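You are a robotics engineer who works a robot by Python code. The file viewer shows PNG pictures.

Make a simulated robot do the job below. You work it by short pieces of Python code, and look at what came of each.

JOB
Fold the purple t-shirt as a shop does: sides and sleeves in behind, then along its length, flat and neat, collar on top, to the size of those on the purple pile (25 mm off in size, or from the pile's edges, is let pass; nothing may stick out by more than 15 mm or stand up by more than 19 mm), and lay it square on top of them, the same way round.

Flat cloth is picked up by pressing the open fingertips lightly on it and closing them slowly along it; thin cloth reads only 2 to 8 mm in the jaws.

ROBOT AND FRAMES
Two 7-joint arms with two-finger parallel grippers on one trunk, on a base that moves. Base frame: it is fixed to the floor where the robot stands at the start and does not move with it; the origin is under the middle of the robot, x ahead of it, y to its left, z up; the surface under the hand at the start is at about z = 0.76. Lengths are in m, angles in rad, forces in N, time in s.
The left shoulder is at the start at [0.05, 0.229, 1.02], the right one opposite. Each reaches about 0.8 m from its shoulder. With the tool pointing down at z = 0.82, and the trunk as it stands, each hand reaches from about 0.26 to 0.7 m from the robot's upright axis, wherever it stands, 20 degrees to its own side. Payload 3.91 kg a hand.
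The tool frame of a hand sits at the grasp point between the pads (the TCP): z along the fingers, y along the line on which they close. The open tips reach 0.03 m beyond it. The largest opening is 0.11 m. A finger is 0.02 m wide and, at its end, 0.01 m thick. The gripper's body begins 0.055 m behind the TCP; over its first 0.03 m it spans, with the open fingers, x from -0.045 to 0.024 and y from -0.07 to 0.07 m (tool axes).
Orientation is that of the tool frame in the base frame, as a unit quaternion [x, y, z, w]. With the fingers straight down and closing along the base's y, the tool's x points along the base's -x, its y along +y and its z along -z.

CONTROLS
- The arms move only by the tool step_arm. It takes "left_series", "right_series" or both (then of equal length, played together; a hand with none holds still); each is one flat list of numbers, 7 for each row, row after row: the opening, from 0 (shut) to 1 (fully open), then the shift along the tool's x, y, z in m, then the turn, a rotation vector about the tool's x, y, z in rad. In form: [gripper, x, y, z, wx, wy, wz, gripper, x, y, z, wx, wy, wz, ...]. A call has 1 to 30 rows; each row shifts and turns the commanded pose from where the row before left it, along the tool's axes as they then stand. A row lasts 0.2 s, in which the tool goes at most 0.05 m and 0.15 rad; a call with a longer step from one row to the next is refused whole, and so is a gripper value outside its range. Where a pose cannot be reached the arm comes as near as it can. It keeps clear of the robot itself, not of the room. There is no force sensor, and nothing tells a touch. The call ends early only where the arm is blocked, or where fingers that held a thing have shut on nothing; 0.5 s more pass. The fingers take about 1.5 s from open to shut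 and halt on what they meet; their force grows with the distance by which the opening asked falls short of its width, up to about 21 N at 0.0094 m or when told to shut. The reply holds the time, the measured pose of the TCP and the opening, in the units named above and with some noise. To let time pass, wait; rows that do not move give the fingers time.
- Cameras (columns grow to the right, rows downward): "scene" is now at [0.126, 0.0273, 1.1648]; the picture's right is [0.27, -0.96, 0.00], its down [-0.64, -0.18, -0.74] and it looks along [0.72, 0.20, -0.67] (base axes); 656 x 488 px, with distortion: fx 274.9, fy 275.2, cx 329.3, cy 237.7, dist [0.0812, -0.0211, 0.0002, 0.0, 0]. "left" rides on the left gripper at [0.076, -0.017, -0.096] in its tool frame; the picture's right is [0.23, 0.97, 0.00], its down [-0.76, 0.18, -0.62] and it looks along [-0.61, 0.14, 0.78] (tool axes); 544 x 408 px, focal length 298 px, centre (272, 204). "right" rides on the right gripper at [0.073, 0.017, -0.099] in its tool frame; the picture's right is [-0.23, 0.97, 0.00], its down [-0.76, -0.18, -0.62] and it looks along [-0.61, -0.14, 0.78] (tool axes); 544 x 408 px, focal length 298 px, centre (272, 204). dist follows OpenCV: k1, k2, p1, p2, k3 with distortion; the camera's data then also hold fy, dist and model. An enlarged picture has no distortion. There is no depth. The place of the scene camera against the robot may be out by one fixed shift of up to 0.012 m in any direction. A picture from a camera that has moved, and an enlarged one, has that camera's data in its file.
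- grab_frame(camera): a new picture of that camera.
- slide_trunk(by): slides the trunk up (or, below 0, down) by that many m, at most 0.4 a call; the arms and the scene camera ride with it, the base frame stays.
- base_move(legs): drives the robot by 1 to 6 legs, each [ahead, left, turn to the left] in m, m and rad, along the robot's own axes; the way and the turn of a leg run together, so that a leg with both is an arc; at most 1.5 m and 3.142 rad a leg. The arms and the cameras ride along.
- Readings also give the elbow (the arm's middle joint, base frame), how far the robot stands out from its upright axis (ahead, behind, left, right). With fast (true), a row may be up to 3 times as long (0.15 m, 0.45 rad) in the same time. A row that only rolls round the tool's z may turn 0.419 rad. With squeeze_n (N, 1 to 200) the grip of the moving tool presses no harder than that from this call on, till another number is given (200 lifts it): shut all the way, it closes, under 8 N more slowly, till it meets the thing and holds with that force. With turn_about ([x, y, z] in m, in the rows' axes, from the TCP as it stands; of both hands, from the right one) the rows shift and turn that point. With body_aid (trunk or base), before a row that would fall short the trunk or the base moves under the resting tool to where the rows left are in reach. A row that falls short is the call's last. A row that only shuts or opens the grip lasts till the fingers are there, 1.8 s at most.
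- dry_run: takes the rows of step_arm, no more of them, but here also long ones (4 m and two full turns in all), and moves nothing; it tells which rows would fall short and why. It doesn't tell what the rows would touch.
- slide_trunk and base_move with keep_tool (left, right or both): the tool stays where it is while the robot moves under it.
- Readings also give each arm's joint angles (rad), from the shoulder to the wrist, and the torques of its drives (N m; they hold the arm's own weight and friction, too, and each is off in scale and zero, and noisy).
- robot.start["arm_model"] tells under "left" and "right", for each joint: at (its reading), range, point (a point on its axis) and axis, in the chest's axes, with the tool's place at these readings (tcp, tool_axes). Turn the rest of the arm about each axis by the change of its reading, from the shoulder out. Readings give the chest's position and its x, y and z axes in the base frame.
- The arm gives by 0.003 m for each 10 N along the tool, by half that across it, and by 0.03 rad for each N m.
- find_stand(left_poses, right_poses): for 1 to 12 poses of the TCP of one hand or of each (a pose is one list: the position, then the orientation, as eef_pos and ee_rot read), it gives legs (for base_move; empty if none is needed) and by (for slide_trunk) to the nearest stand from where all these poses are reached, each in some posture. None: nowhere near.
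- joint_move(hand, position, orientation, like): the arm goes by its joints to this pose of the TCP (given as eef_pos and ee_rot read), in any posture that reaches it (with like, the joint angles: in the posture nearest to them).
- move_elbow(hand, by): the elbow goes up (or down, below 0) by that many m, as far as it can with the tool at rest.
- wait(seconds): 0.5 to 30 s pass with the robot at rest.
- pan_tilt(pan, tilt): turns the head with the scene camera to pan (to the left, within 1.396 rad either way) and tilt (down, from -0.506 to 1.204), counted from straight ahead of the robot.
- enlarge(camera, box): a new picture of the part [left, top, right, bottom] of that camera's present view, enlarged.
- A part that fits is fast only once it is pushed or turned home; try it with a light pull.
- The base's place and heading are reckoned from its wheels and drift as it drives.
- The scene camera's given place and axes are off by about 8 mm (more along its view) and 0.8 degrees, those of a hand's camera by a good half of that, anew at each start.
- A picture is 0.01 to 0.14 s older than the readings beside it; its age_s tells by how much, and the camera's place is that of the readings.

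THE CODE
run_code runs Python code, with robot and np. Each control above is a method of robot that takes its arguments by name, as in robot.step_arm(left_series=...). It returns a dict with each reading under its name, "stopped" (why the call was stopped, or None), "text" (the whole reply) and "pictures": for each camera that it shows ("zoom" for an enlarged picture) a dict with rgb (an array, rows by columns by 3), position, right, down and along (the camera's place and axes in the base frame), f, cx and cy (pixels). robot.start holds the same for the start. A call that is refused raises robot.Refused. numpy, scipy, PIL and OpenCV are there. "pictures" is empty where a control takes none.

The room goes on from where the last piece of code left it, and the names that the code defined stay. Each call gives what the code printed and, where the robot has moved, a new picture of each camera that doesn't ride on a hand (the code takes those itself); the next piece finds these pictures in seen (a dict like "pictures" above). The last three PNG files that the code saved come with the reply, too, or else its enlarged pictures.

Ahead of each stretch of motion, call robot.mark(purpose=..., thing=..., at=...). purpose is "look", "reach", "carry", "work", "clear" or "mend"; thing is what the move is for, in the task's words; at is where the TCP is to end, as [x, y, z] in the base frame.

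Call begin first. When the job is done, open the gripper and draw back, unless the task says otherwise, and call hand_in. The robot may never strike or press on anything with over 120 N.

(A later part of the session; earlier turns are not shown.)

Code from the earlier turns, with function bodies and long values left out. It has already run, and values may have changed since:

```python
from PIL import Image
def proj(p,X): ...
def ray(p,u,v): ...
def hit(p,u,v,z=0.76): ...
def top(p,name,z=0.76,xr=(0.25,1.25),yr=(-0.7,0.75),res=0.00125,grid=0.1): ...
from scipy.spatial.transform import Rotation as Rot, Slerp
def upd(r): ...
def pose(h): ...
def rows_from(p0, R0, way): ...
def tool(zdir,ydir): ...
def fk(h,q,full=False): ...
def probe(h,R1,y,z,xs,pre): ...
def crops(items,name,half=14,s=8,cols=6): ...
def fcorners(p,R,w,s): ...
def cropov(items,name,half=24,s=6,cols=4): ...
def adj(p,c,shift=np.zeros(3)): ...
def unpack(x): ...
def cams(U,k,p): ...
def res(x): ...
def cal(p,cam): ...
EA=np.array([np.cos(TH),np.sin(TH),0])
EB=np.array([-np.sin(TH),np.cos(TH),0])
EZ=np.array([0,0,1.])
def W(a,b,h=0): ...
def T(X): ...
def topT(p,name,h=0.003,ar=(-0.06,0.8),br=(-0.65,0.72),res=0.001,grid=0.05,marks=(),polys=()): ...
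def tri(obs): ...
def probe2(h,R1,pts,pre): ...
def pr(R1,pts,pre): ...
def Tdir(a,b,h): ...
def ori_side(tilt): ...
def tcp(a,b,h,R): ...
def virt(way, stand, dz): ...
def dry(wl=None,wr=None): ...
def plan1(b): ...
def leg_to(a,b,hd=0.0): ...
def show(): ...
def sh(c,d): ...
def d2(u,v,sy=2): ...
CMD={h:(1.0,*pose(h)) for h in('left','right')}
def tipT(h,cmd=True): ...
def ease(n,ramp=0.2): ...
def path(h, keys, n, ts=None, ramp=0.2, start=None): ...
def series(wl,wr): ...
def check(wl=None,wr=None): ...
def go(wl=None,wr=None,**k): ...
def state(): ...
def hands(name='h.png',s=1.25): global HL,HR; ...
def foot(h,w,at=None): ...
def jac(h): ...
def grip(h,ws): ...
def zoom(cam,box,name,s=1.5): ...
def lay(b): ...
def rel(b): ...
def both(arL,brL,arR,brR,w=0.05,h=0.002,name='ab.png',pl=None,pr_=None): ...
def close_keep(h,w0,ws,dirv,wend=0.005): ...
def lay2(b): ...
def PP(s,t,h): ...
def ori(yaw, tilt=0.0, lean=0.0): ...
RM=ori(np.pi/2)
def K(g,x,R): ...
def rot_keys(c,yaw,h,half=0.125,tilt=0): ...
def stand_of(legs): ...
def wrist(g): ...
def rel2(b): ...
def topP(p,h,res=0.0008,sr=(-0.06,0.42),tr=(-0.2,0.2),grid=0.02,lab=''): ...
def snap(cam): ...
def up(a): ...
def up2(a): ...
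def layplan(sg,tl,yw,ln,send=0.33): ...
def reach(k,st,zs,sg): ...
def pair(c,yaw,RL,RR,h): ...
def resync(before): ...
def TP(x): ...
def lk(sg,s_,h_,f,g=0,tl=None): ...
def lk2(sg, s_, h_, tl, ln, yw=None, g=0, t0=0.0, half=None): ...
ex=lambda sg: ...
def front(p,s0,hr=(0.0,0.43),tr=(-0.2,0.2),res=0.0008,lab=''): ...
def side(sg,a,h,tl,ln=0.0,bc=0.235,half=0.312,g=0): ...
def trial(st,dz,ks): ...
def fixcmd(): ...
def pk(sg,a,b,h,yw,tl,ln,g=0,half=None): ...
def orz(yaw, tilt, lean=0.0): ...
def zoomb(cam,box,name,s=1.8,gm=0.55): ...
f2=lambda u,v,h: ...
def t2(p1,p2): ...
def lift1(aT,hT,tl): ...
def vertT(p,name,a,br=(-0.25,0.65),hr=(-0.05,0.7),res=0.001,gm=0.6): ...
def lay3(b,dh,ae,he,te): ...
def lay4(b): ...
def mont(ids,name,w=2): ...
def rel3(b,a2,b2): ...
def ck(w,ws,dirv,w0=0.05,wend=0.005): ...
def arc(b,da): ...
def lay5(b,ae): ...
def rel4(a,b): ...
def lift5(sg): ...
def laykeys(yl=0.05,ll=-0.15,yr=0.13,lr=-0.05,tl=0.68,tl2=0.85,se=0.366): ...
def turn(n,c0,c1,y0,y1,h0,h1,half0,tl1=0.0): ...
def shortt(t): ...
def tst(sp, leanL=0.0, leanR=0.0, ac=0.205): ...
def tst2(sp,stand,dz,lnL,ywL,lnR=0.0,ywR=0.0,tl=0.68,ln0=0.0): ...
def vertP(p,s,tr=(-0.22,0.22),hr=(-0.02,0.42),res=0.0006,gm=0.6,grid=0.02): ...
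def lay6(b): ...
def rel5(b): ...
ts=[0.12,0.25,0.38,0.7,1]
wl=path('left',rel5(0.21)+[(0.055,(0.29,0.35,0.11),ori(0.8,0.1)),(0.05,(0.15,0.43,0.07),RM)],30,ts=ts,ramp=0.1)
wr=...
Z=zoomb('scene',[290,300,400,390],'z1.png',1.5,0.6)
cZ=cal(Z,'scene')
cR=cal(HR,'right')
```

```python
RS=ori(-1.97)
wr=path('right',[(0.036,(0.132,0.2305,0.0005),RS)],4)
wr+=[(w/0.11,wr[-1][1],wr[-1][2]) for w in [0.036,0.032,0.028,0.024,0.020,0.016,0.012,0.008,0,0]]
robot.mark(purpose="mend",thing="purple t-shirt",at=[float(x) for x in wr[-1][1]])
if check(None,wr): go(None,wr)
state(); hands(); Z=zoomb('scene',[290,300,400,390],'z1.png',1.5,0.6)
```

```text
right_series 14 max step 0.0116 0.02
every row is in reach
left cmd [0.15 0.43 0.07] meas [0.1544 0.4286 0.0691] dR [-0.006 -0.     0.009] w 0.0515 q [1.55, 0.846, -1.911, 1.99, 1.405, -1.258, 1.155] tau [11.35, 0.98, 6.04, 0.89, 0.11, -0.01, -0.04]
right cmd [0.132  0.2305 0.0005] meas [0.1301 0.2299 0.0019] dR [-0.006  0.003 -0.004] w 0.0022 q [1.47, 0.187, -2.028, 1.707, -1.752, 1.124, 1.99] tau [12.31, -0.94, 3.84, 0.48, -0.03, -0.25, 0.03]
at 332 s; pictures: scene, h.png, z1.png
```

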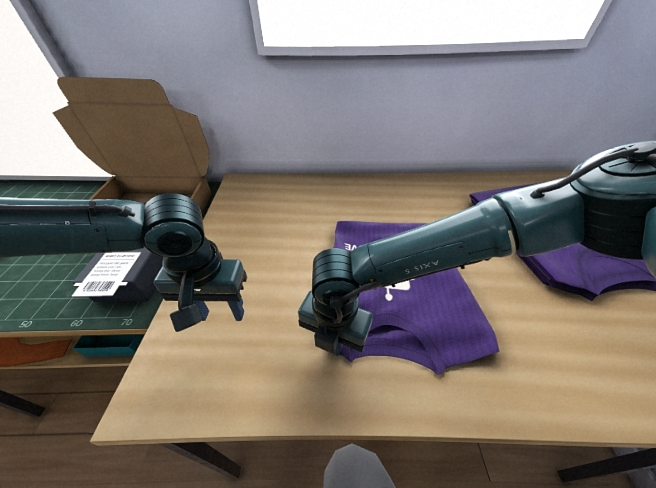

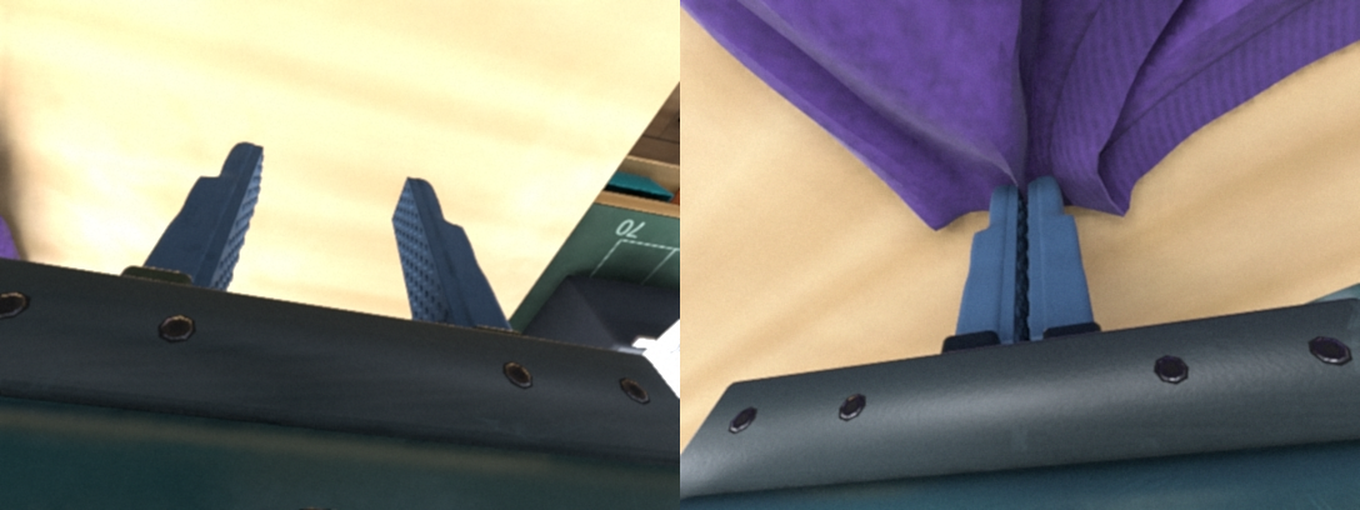

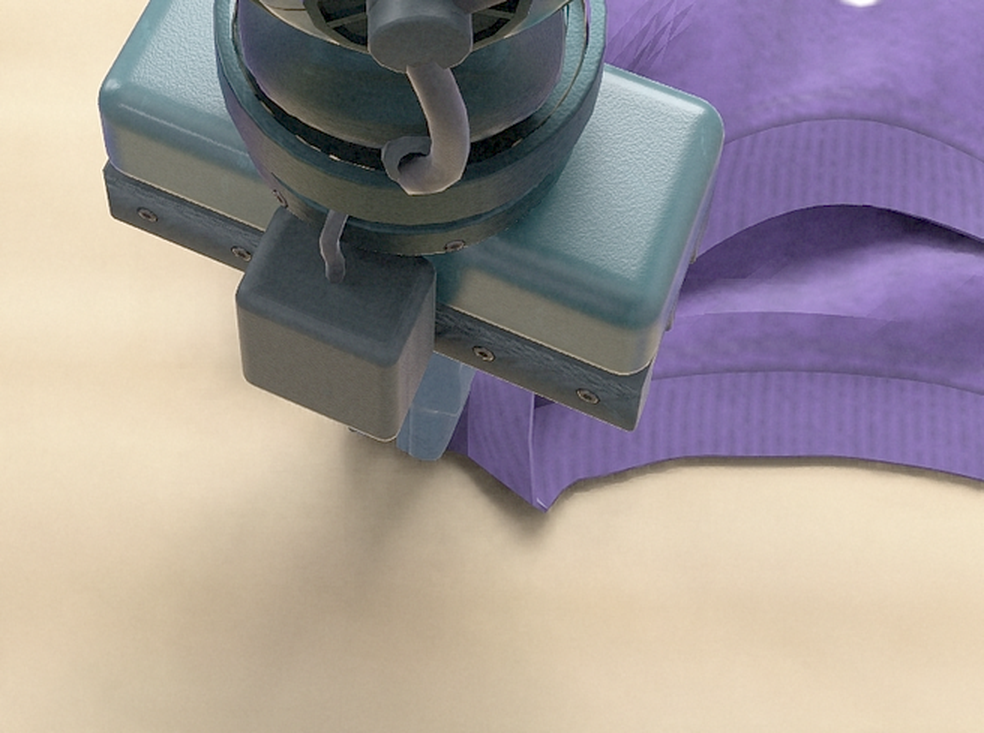

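```python
wr=path('right',[(0,(0.137,0.22,0.055),ori(-1.92))],5)
if check(None,wr): go(None,wr)
state(); hands(); Z=zoomb('scene',[280,290,420,400],'z1.png',1.5,0.6); Z2=zoomb('right',[190,80,370,230],'z2.png',1.6,0.7)
```

```text
right_series 5 max step 0.013 0.012
every row is in reach
left cmd [0.15 0.43 0.07] meas [0.1548 0.4288 0.069 ] dR [-0.006 -0.     0.009] w 0.0515 q [1.55, 0.846, -1.911, 1.99, 1.403, -1.258, 1.155] tau [11.04, 0.54, 6.0, 0.91, 0.11, -0.02, -0.02]
right cmd [0.137 0.22  0.055] meas [0.1353 0.2189 0.0545] dR [-0.006  0.001 -0.   ] w 0.0022 q [1.581, 0.251, -1.979, 1.798, -1.655, 1.178, 1.918] tau [14.02, -0.09, 6.06, 0.29, 0.08, -0.04, 0.01]
at 334 s; pictures: scene, h.png, z1.png, z2.png
```

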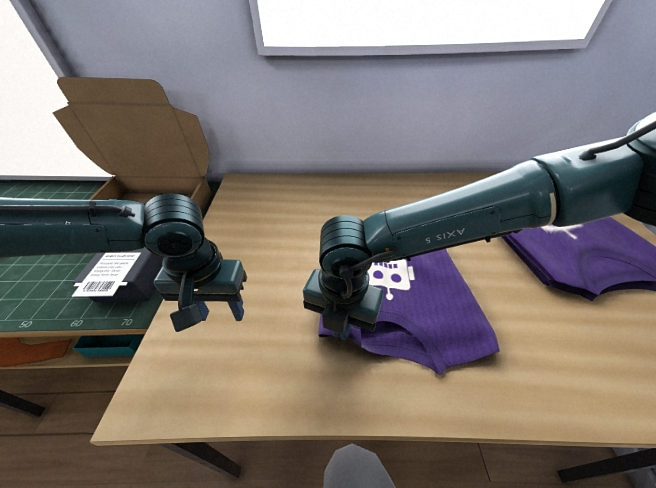

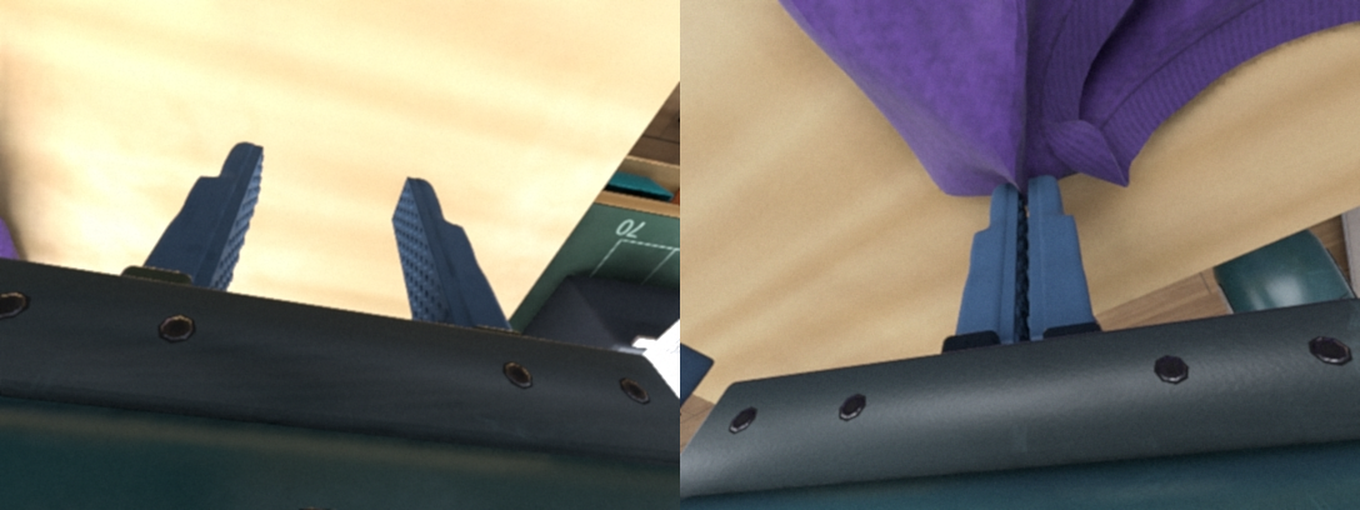

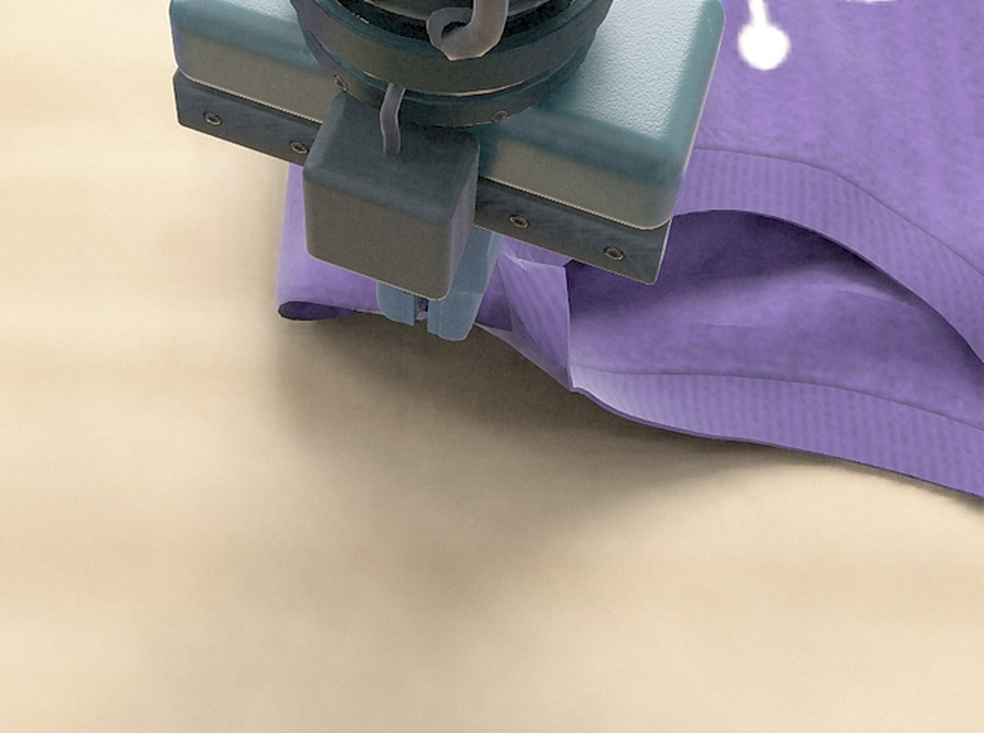

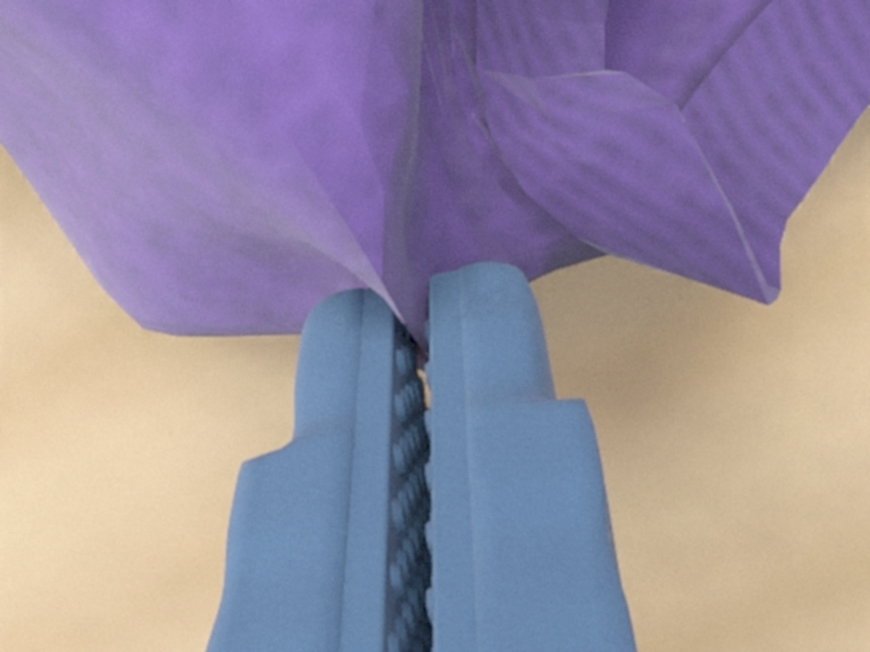

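```python
wr=path('right',[(0,(0.17,0.14,0.135),ori(-1.6)),(0,(0.27,0.02,0.185),ori(-1.0))],14)
wl=path('left',[(0.05,(0.16,0.40,0.07),RM),(0.05,(0.175,0.265,0.05),RM)],14,ts=[0.45,1])
robot.mark(purpose="mend",thing="purple t-shirt",at=[float(x) for x in wr[-1][1]])
if check(wl,wr):
    go(wl,wr); state(); hands(); S=snap('scene'); Image.fromarray(S['rgb']).resize((1312,976),Image.LANCZOS).save('s.png')
    topT(cal(HL,'left'),'b.png',h=0.005,ar=(0.08,0.32),br=(0.12,0.34),res=0.0003,grid=0.02,polys=foot('left',0.05))
```

```text
left_series 14 max step 0.0264 0.0
right_series 14 max step 0.0258 0.083
every row is in reach
left cmd [0.175 0.265 0.05 ] meas [0.1792 0.2637 0.0483] dR [-0.008  0.001  0.009] w 0.0515 q [1.471, 0.312, -1.862, 1.662, 1.442, -1.269, 1.368] tau [13.41, 0.4, 6.6, 0.61, 0.07, 0.08, -0.09]
right cmd [0.27  0.02  0.185] meas [0.2689 0.0202 0.1848] dR [-0.008 -0.001 -0.009] w 0.0022 q [1.796, 0.71, -1.874, 1.578, -1.407, 1.421, 0.258] tau [15.49, -0.72, 6.56, -0.68, -0.1, -0.12, 0.05]
at 337 s; pictures: scene, h.png, s.png, b.png
```

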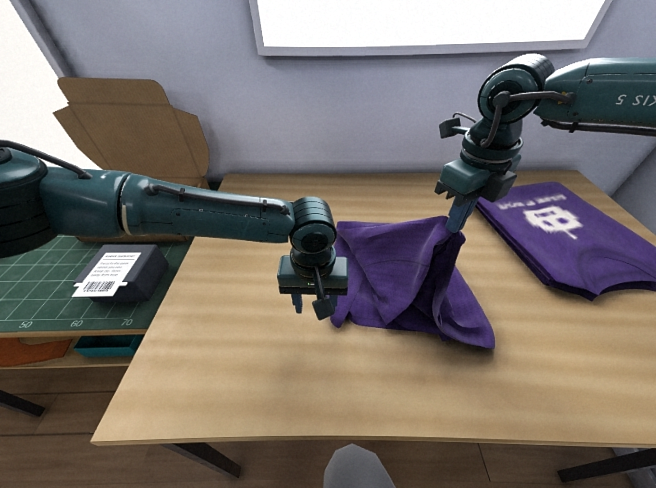

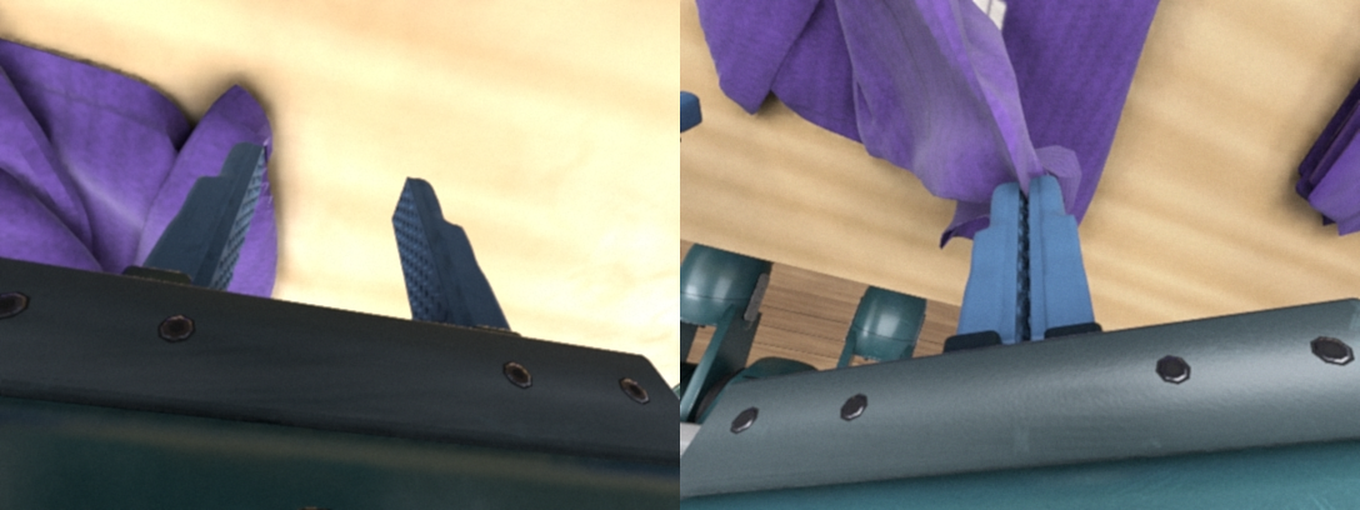

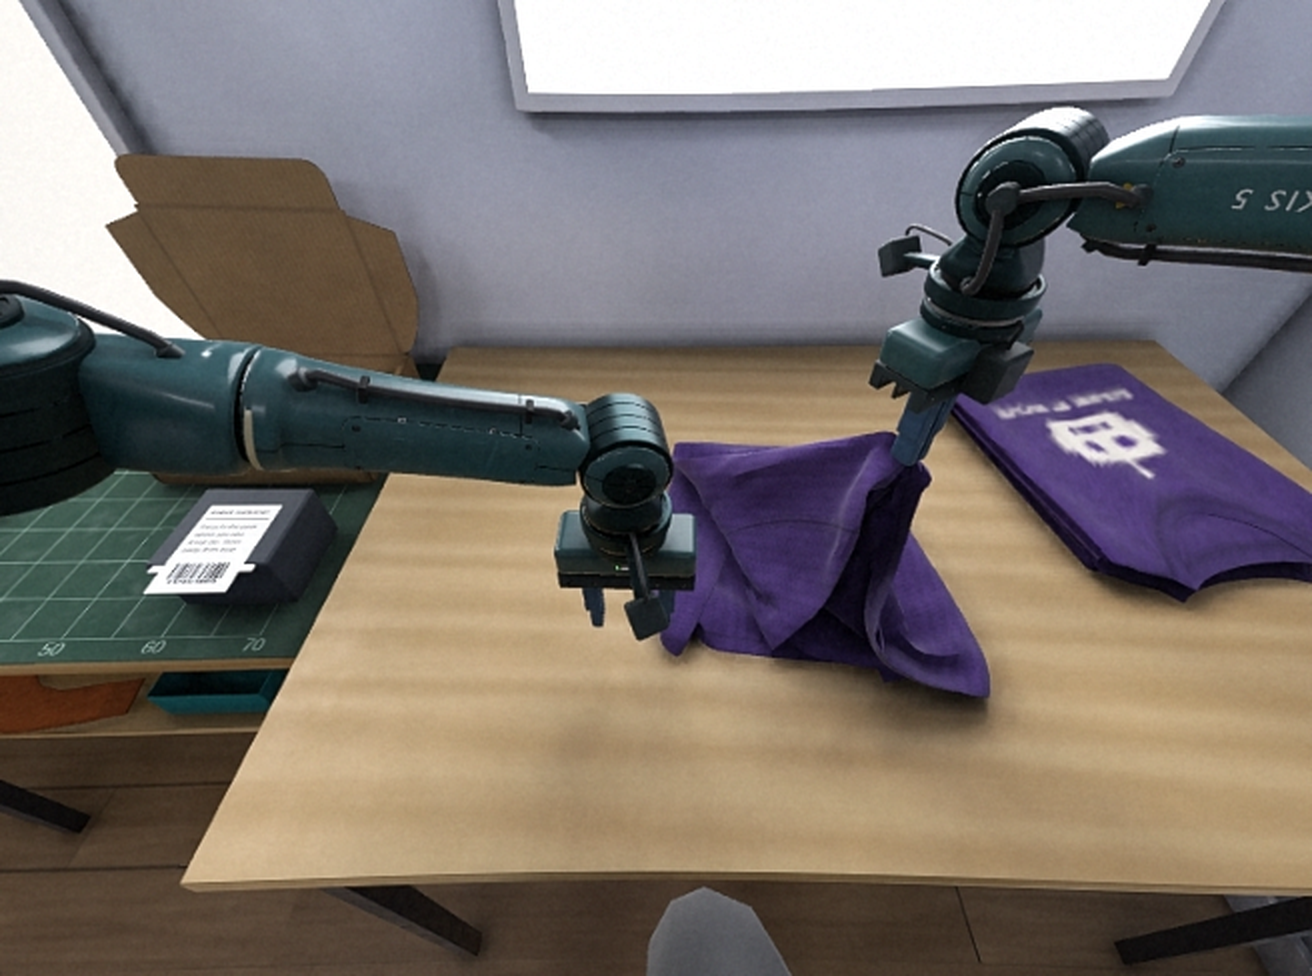

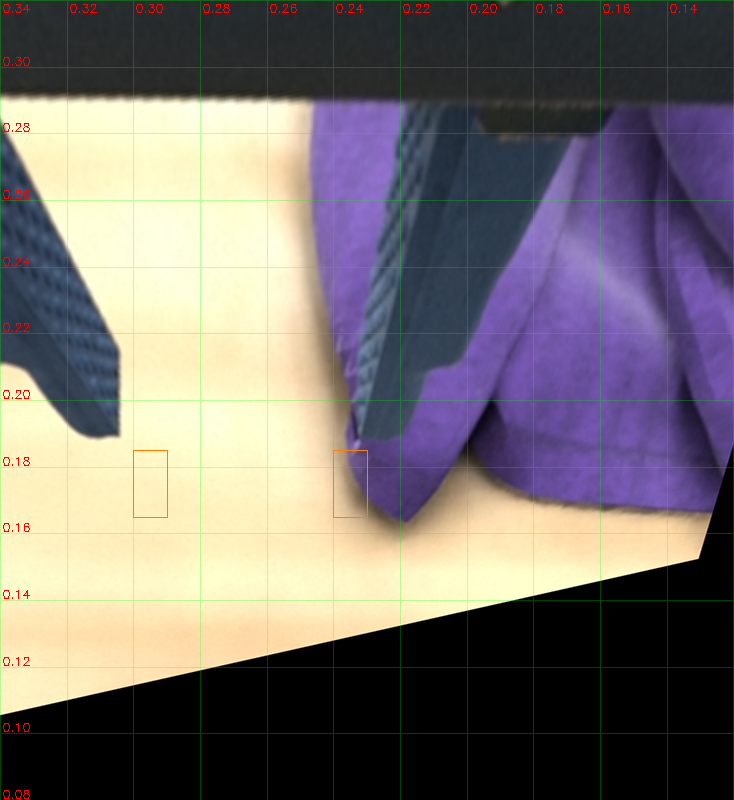

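```python
Z2=zoomb('left',[0,20,280,250],'z2.png',2.0,0.7); Z=zoomb('scene',[310,205,460,350],'z1.png',1.8,0.55); Z3=zoomb('right',[0,0,200,150],'z3.png',1.6,0.6)
```

```text
at 337 s; pictures: z2.png, z1.png, z3.png
```

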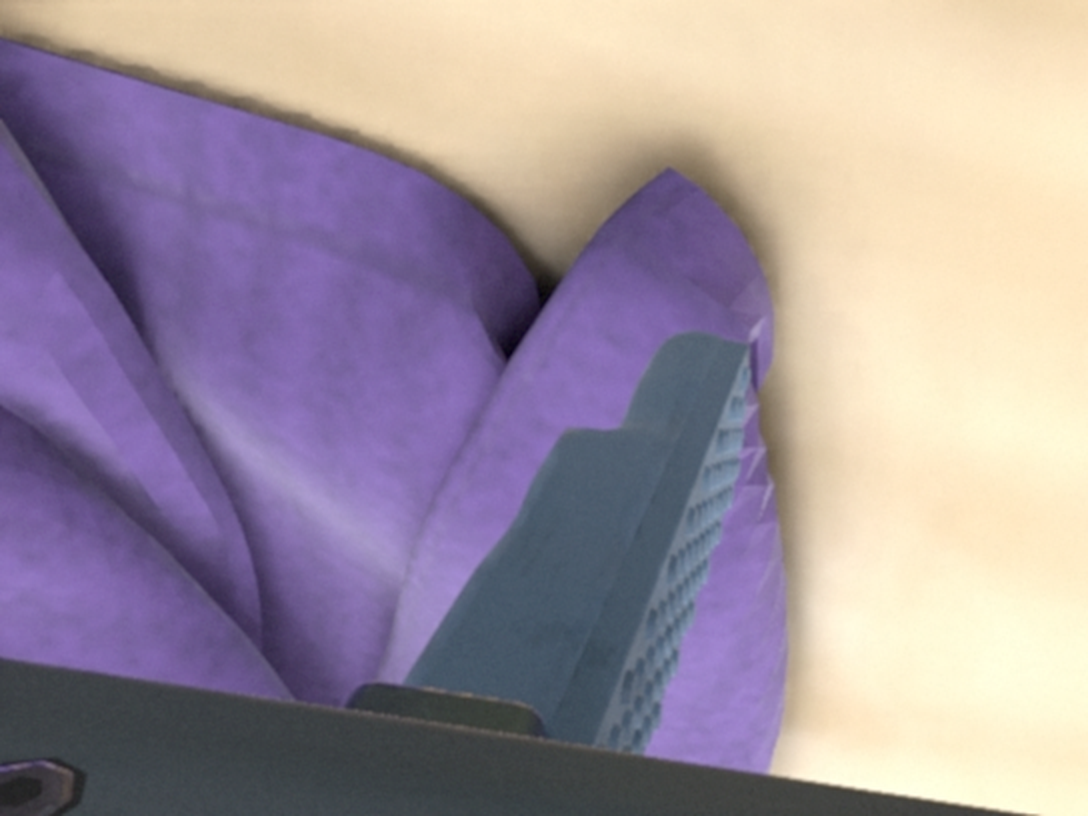

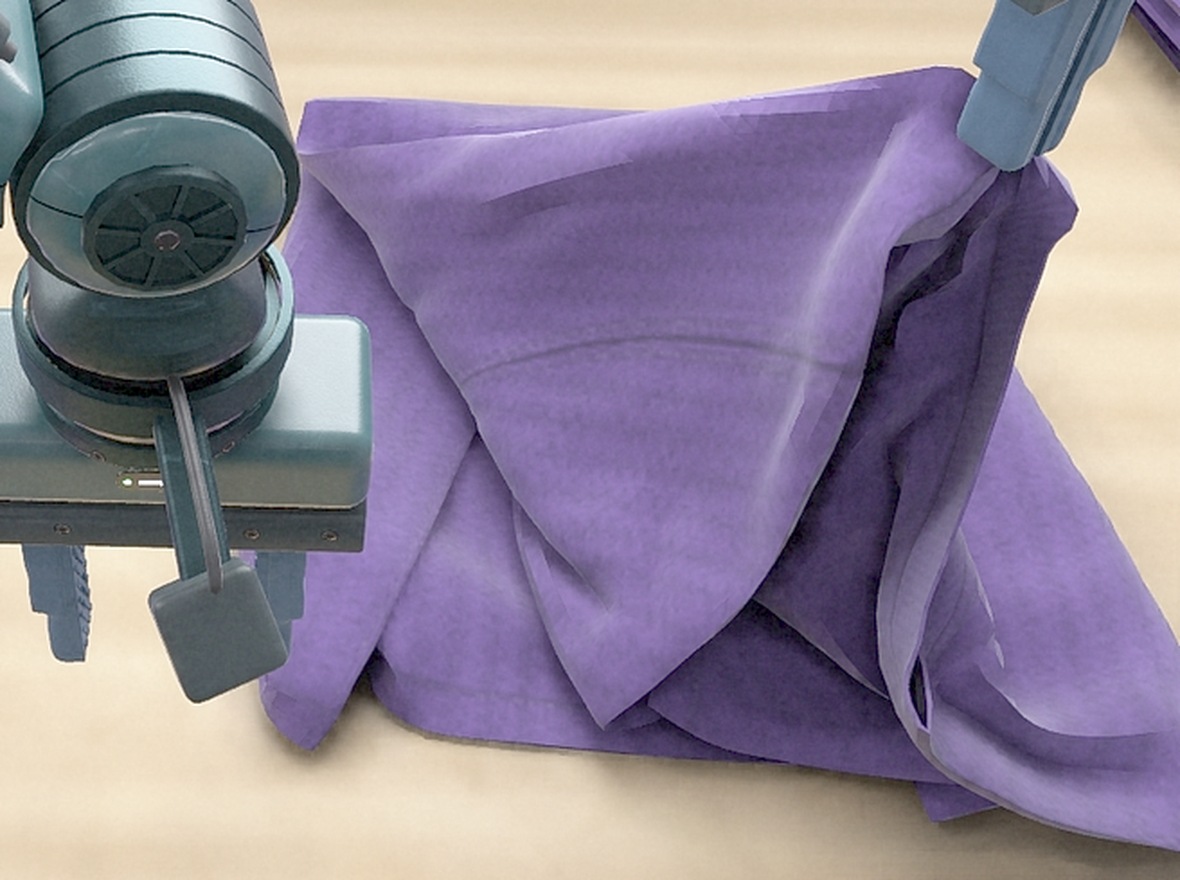

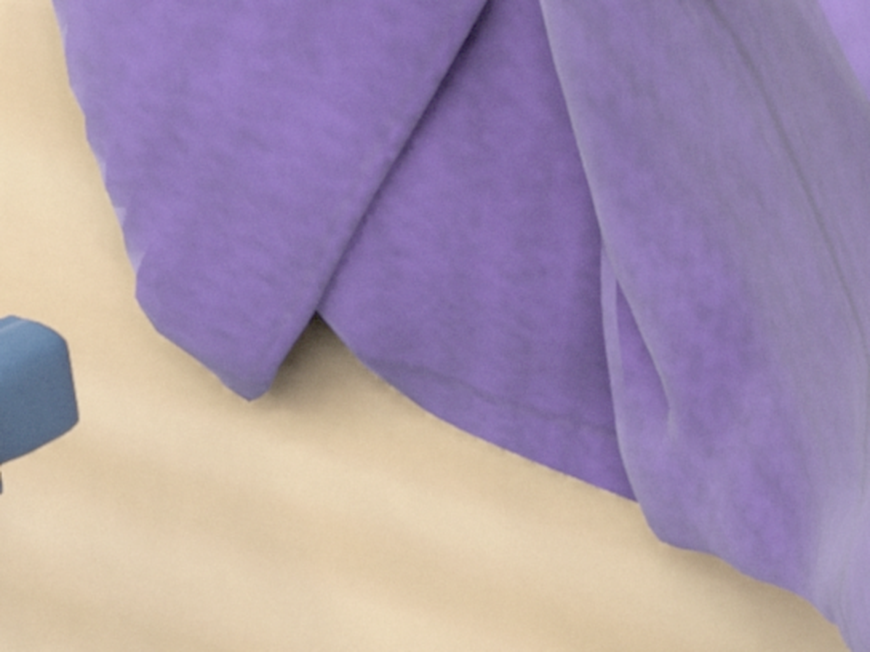

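```python
g,p,R=CMD['left']; CMD['left']=(g,p+0.003*EA-0.0005*EB-0.0005*EZ,R)
g,p,R=CMD['right']; CMD['right']=(g,p-0.0015*EA,R)
RC=ori(1.17)
wl=path('left',[(0.038,(0.176,0.226,0.032),ori(1.25)),(0.036,(0.176,0.219,0.0005),RC)],7)
robot.mark(purpose="mend",thing="purple t-shirt",at=[float(x) for x in wl[-1][1]])
if check(wl,None): go(wl,None)
state(); hands(); topT(cal(HL,'left'),'b.png',h=0.005,ar=(0.12,0.26),br=(0.14,0.30),res=0.0002,grid=0.02,polys=foot('left',0.036))
```

```text
left_series 7 max step 0.0163 0.082
every row is in reach
left cmd [0.176  0.219  0.0005] meas [0.1771 0.2184 0.0021] dR [-0.008  0.001  0.005] w 0.0369 q [1.374, 0.148, -1.894, 1.485, 1.393, -1.216, 0.988] tau [10.7, -0.05, 4.31, 0.0, -0.13, 0.34, -0.03]
right cmd [0.2685 0.02   0.185 ] meas [0.2683 0.0206 0.1854] dR [-0.006 -0.    -0.007] w 0.0022 q [1.796, 0.712, -1.874, 1.578, -1.407, 1.419, 0.26] tau [14.75, -0.54, 5.92, -0.82, -0.06, -0.15, 0.0]
at 339 s; pictures: scene, h.png, b.png
```

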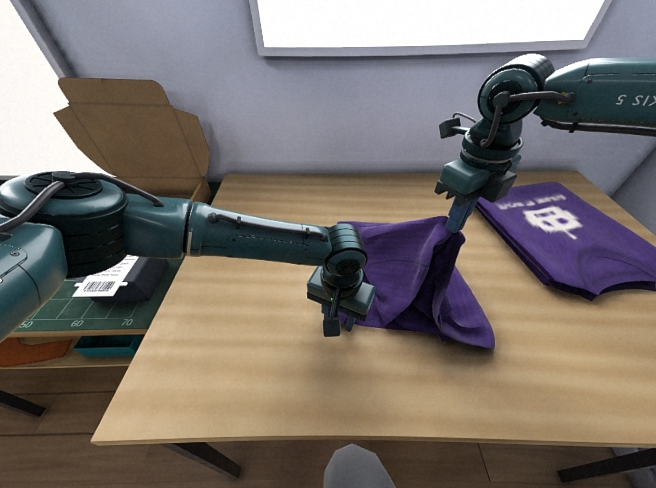

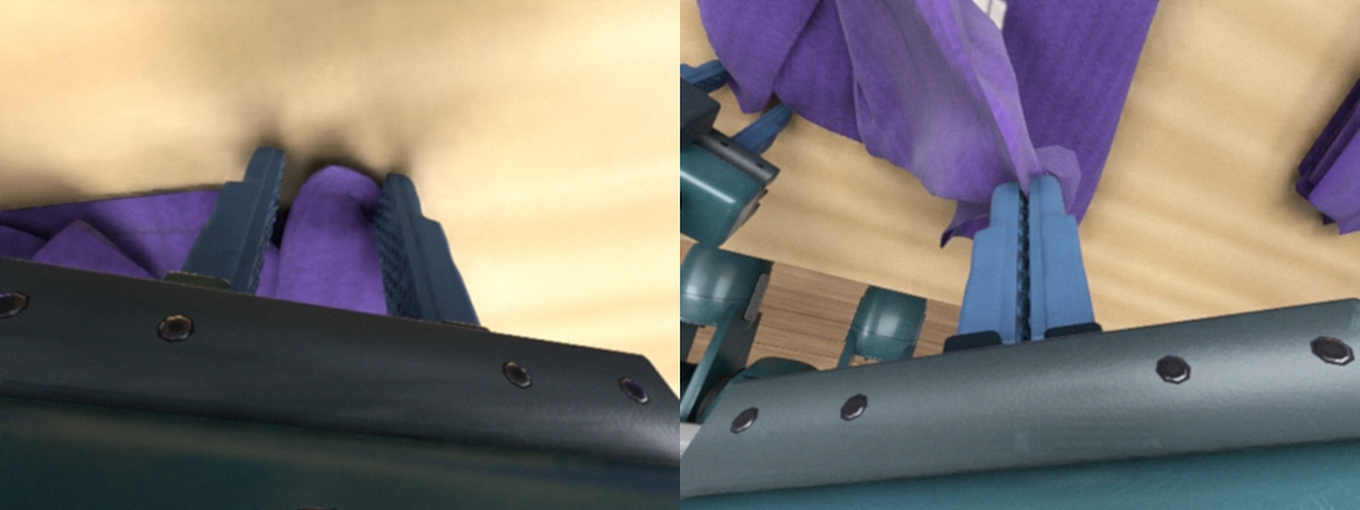

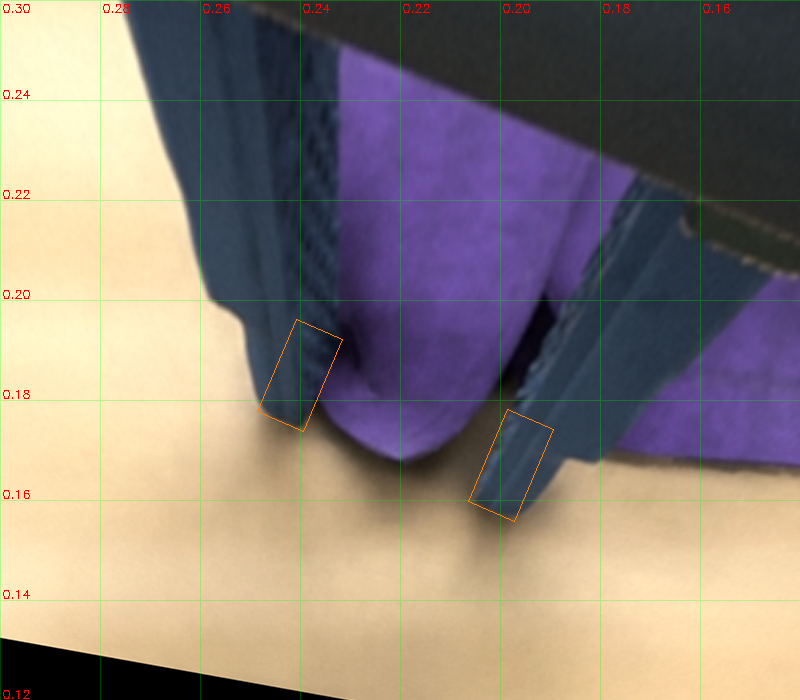

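```python
wl=grip('left',[0.032,0.028,0.024,0.020,0.016,0.012,0.008,0,0])
go(wl,None); state(); hands()
```

```text
left cmd [0.176  0.219  0.0005] meas [0.1779 0.2188 0.0022] dR [-0.01  -0.003  0.005] w 0.0028 q [1.374, 0.148, -1.894, 1.487, 1.388, -1.218, 0.99] tau [10.97, 0.13, 4.14, 1.25, 0.28, 0.39, -0.03]
right cmd [0.2685 0.02   0.185 ] meas [0.2685 0.0206 0.1852] dR [-0.006 -0.    -0.007] w 0.0022 q [1.798, 0.712, -1.874, 1.578, -1.407, 1.419, 0.26] tau [14.97, -0.96, 6.08, -1.14, -0.02, -0.02, 0.04]
at 343 s; pictures: scene, h.png
```

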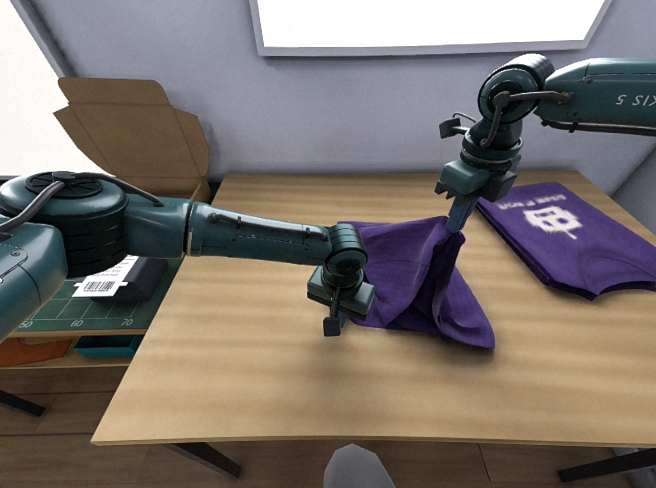

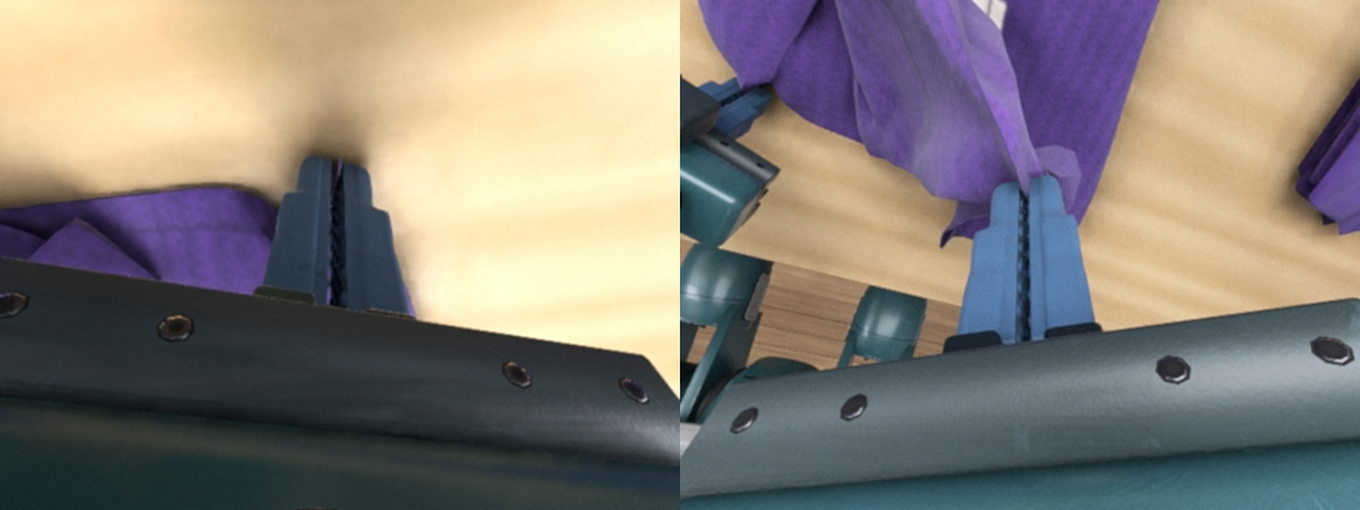

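```python
wl=path('left',[(0,(0.21,0.31,0.14),orz(0.85,0.15)),(0,(0.35,0.47,0.43),orz(0.25,0.7)),(0,(0.51,0.518,0.645),orz(0,1.2))],26,ts=[0.25,0.65,1])
wr=path('right',[(0,(0.29,-0.015,0.225),orz(-0.85,0.15)),(0,(0.39,-0.075,0.39),orz(-0.5,0.7)),(0,(0.515,-0.092,0.55),orz(-0.33,1.2))],26,ts=[0.25,0.65,1])
print([round(float(np.linalg.norm((a[1]+a[2].apply([0,0,.03]))-(b[1]+b[2].apply([0,0,.03])))),3) for a,b in zip(wl,wr)][::3])
robot.mark(purpose="mend",thing="purple t-shirt",at=[float(x) for x in wl[-1][1]])
if check(wl,wr):
    go(wl,wr); state(); S=snap('scene'); vertT(cal(S,'scene'),'v.png',0.525); hands()
```

```text
[0.287, 0.299, 0.338, 0.402, 0.481, 0.543, 0.581, 0.609, 0.617]
left_series 26 max step 0.042 0.091
right_series 26 max step 0.025 0.073
every row is in reach
left cmd [0.51  0.518 0.645] meas [0.512  0.5128 0.6443] dR [-0.003 -0.002  0.005] w 0.0028 q [2.135, 0.339, -1.513, 0.52, 1.401, -0.97, -1.365] tau [17.03, 0.06, 3.11, 0.31, -0.28, 1.08, -0.02]
right cmd [ 0.515 -0.092  0.55 ] meas [ 0.5168 -0.0883  0.5491] dR [ 0.003 -0.001 -0.006] w 0.0019 q [2.033, 0.639, -1.632, 0.96, -1.836, 0.834, -0.798] tau [17.74, -1.69, 5.07, -1.05, -0.47, -0.96, 0.05]
at 350 s; pictures: scene, v.png, h.png
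```

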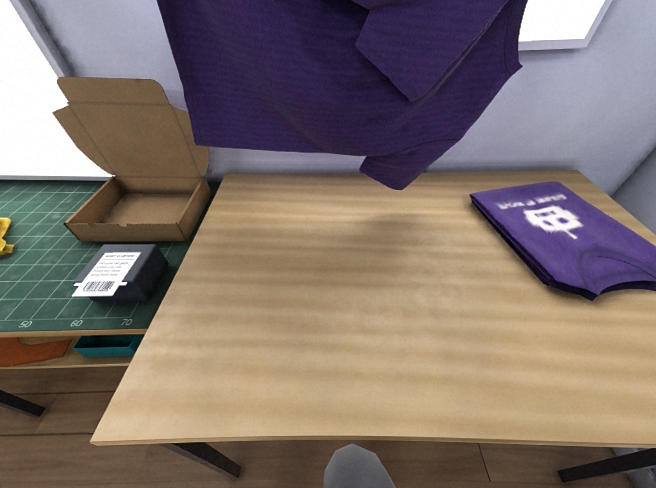

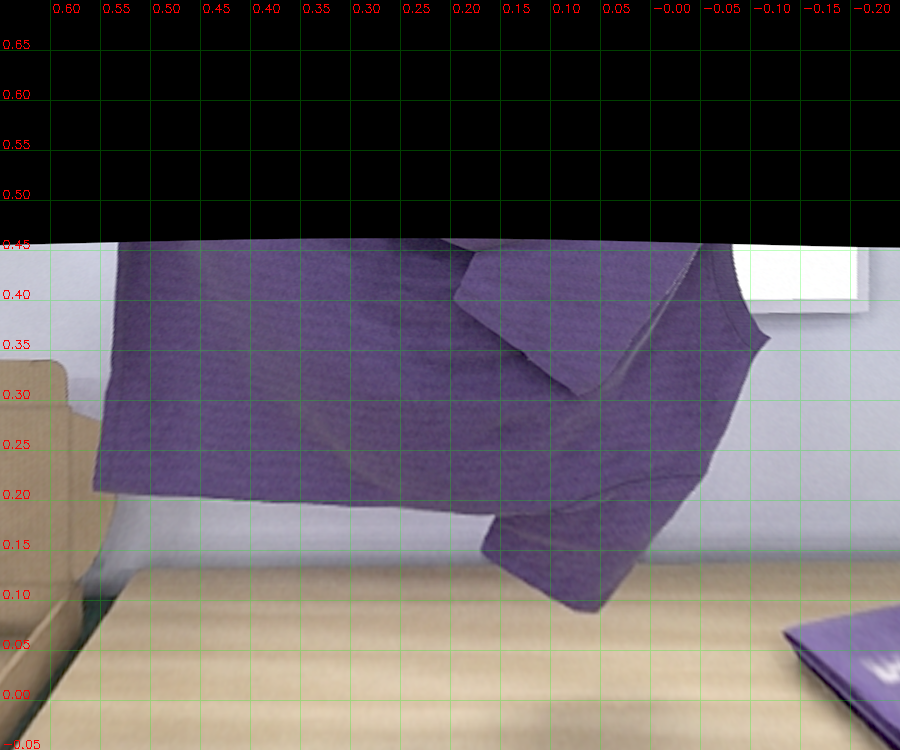

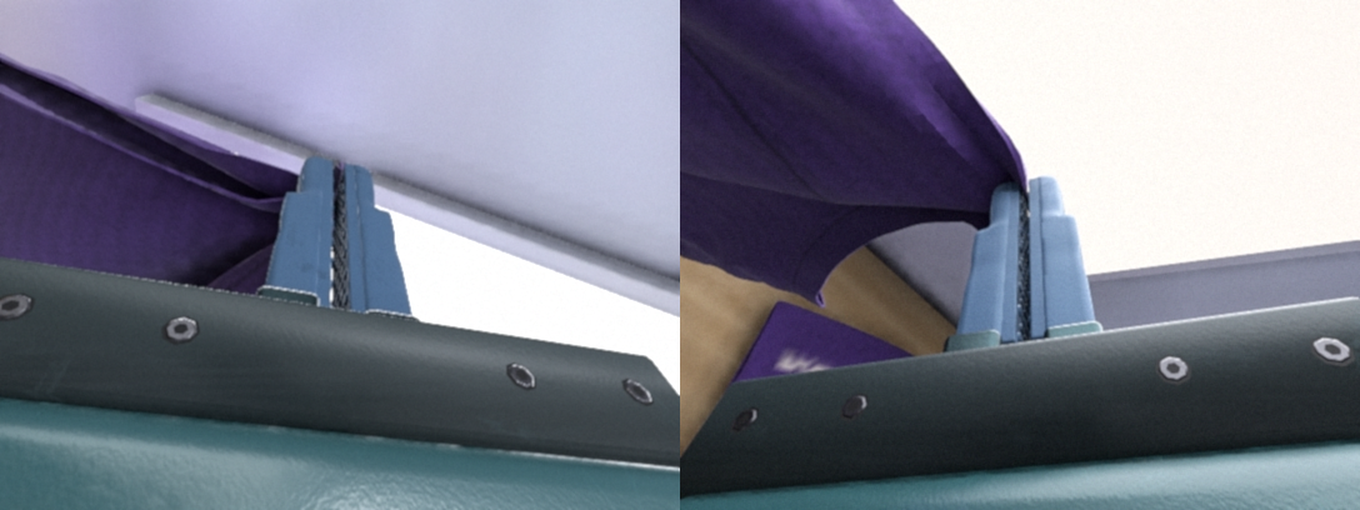

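```python
def rr(a,h,t): return (0,(a,-0.088,h),orz(-0.33,t))
def ll(a,h,t): return (0,(a,0.518,h),orz(0,t))
wr=path('right',[rr(0.522,0.45,1.18),rr(0.505,0.372,1.08),rr(0.40,0.258,0.85),rr(0.28,0.135,0.6),rr(0.175,0.026,0.42),rr(0.17,0.02,0.40)],30,ts=[0.14,0.26,0.46,0.66,0.85,1],ramp=0.15)
wl=path('left',[ll(0.52,0.545,1.18),ll(0.505,0.467,1.08),ll(0.40,0.353,0.85),ll(0.28,0.23,0.6),ll(0.175,0.12,0.42),ll(0.08,0.018,0.36)],30,ts=[0.14,0.26,0.46,0.66,0.85,1],ramp=0.15)
robot.mark(purpose="mend",thing="purple t-shirt",at=[float(x) for x in wl[-1][1]])
if check(wl,wr):
    go(wl,wr); state(); S=snap('scene'); topT(cal(S,'scene'),'t.png',h=0.005,ar=(-0.02,0.75),br=(-0.25,0.65),res=0.001); hands()
```

```text
left_series 30 max step 0.0334 0.047
right_series 30 max step 0.0368 0.047
every row is in reach
left cmd [0.08  0.518 0.018] meas [0.082  0.5181 0.0174] dR [-0.001  0.     0.01 ] w 0.0028 q [1.382, 1.326, -2.145, 2.36, 0.55, -1.002, -0.188] tau [5.85, 2.74, 4.17, 3.08, -0.04, 0.04, -0.06]
right cmd [ 0.17  -0.088  0.02 ] meas [ 0.1705 -0.0884  0.0203] dR [ 0.004 -0.004 -0.006] w 0.0019 q [1.475, 1.26, -2.105, 2.103, -2.375, 0.874, -0.042] tau [9.69, 0.16, 4.89, 1.17, -0.22, -0.09, 0.02]
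at 357 s; pictures: scene, t.png, h.png
```

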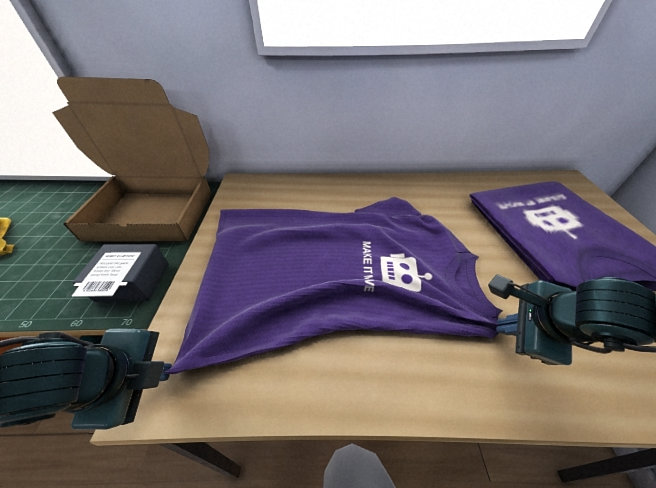

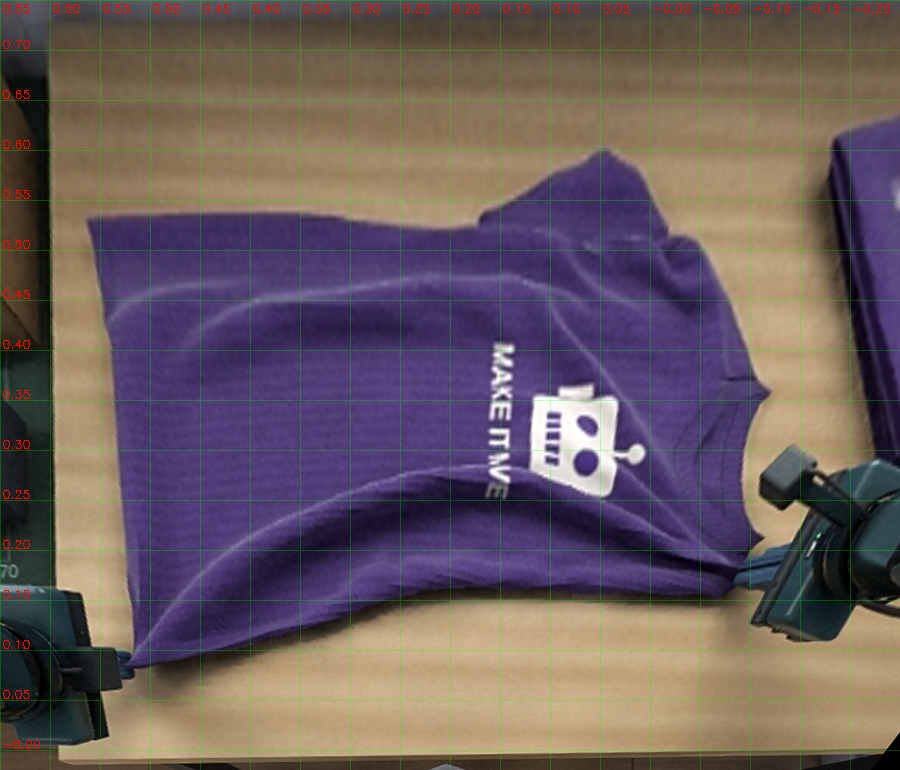

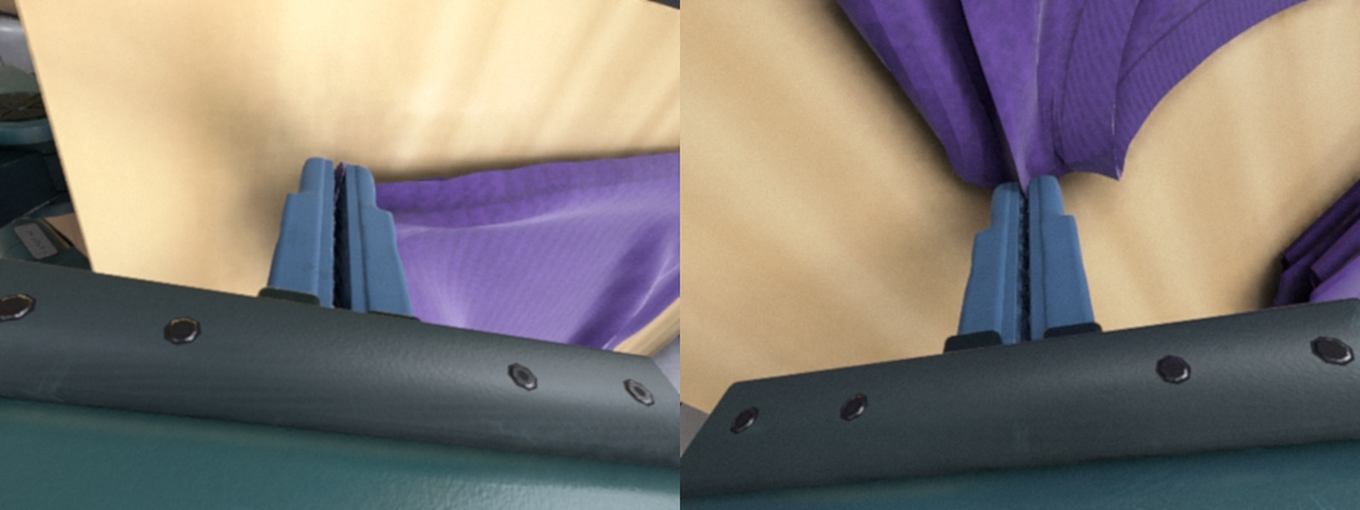

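```python
g,p,R=CMD['left']; CMD['left']=(g,p+0.001*EA,R*Rot.from_rotvec([0.002,-0.004,0.01]))
g,p,R=CMD['right']; CMD['right']=(g,p,R*Rot.from_rotvec([0.002,-0.004,-0.002]))
wl=path('left',[(0.022,(0.078,0.519,0.018),ori(0,0.35)),(0.045,(0.072,0.522,0.026),ori(0,0.3)),(0.05,(0.078,0.522,0.055),ori(0,0.18)),(0.05,(0.13,0.515,0.062),ori(0.04,0.05)),(0.05,(0.178,0.507,0.04),ori(0.08))],13,ts=[0.18,0.38,0.56,0.78,1],ramp=0.1)
robot.mark(purpose="reach",thing="purple t-shirt",at=[float(x) for x in wl[-1][1]])
if check(wl,None):
    go(wl,None); state(); hands(); S=snap('scene')
    topT(cal(HL,'left'),'b.png',h=0.003,ar=(0.03,0.30),br=(0.38,0.58),res=0.0003,grid=0.02,polys=foot('left',0.05))
    topT(cal(S,'scene'),'t.png',h=0.005,ar=(0.0,0.6),br=(0.25,0.65),res=0.0007)
```

```text
left_series 13 max step 0.0245 0.055
every row is in reach
left cmd [0.178 0.507 0.04 ] meas [0.1795 0.5069 0.04  ] dR [-0.002  0.001 -0.003] w 0.0508 q [1.534, 0.981, -1.976, 1.848, 1.421, -1.159, -0.593] tau [11.24, 1.65, 6.05, 1.07, 0.0, 0.07, 0.01]
right cmd [ 0.1699 -0.0881  0.02  ] meas [ 0.1708 -0.0884  0.0204] dR [-0.001  0.001 -0.004] w 0.0019 q [1.475, 1.26, -2.105, 2.103, -2.377, 0.873, -0.04] tau [9.43, 1.12, 4.82, 1.32, -0.19, -0.23, 0.07]
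at 360 s; pictures: scene, h.png, b.png, t.png
```

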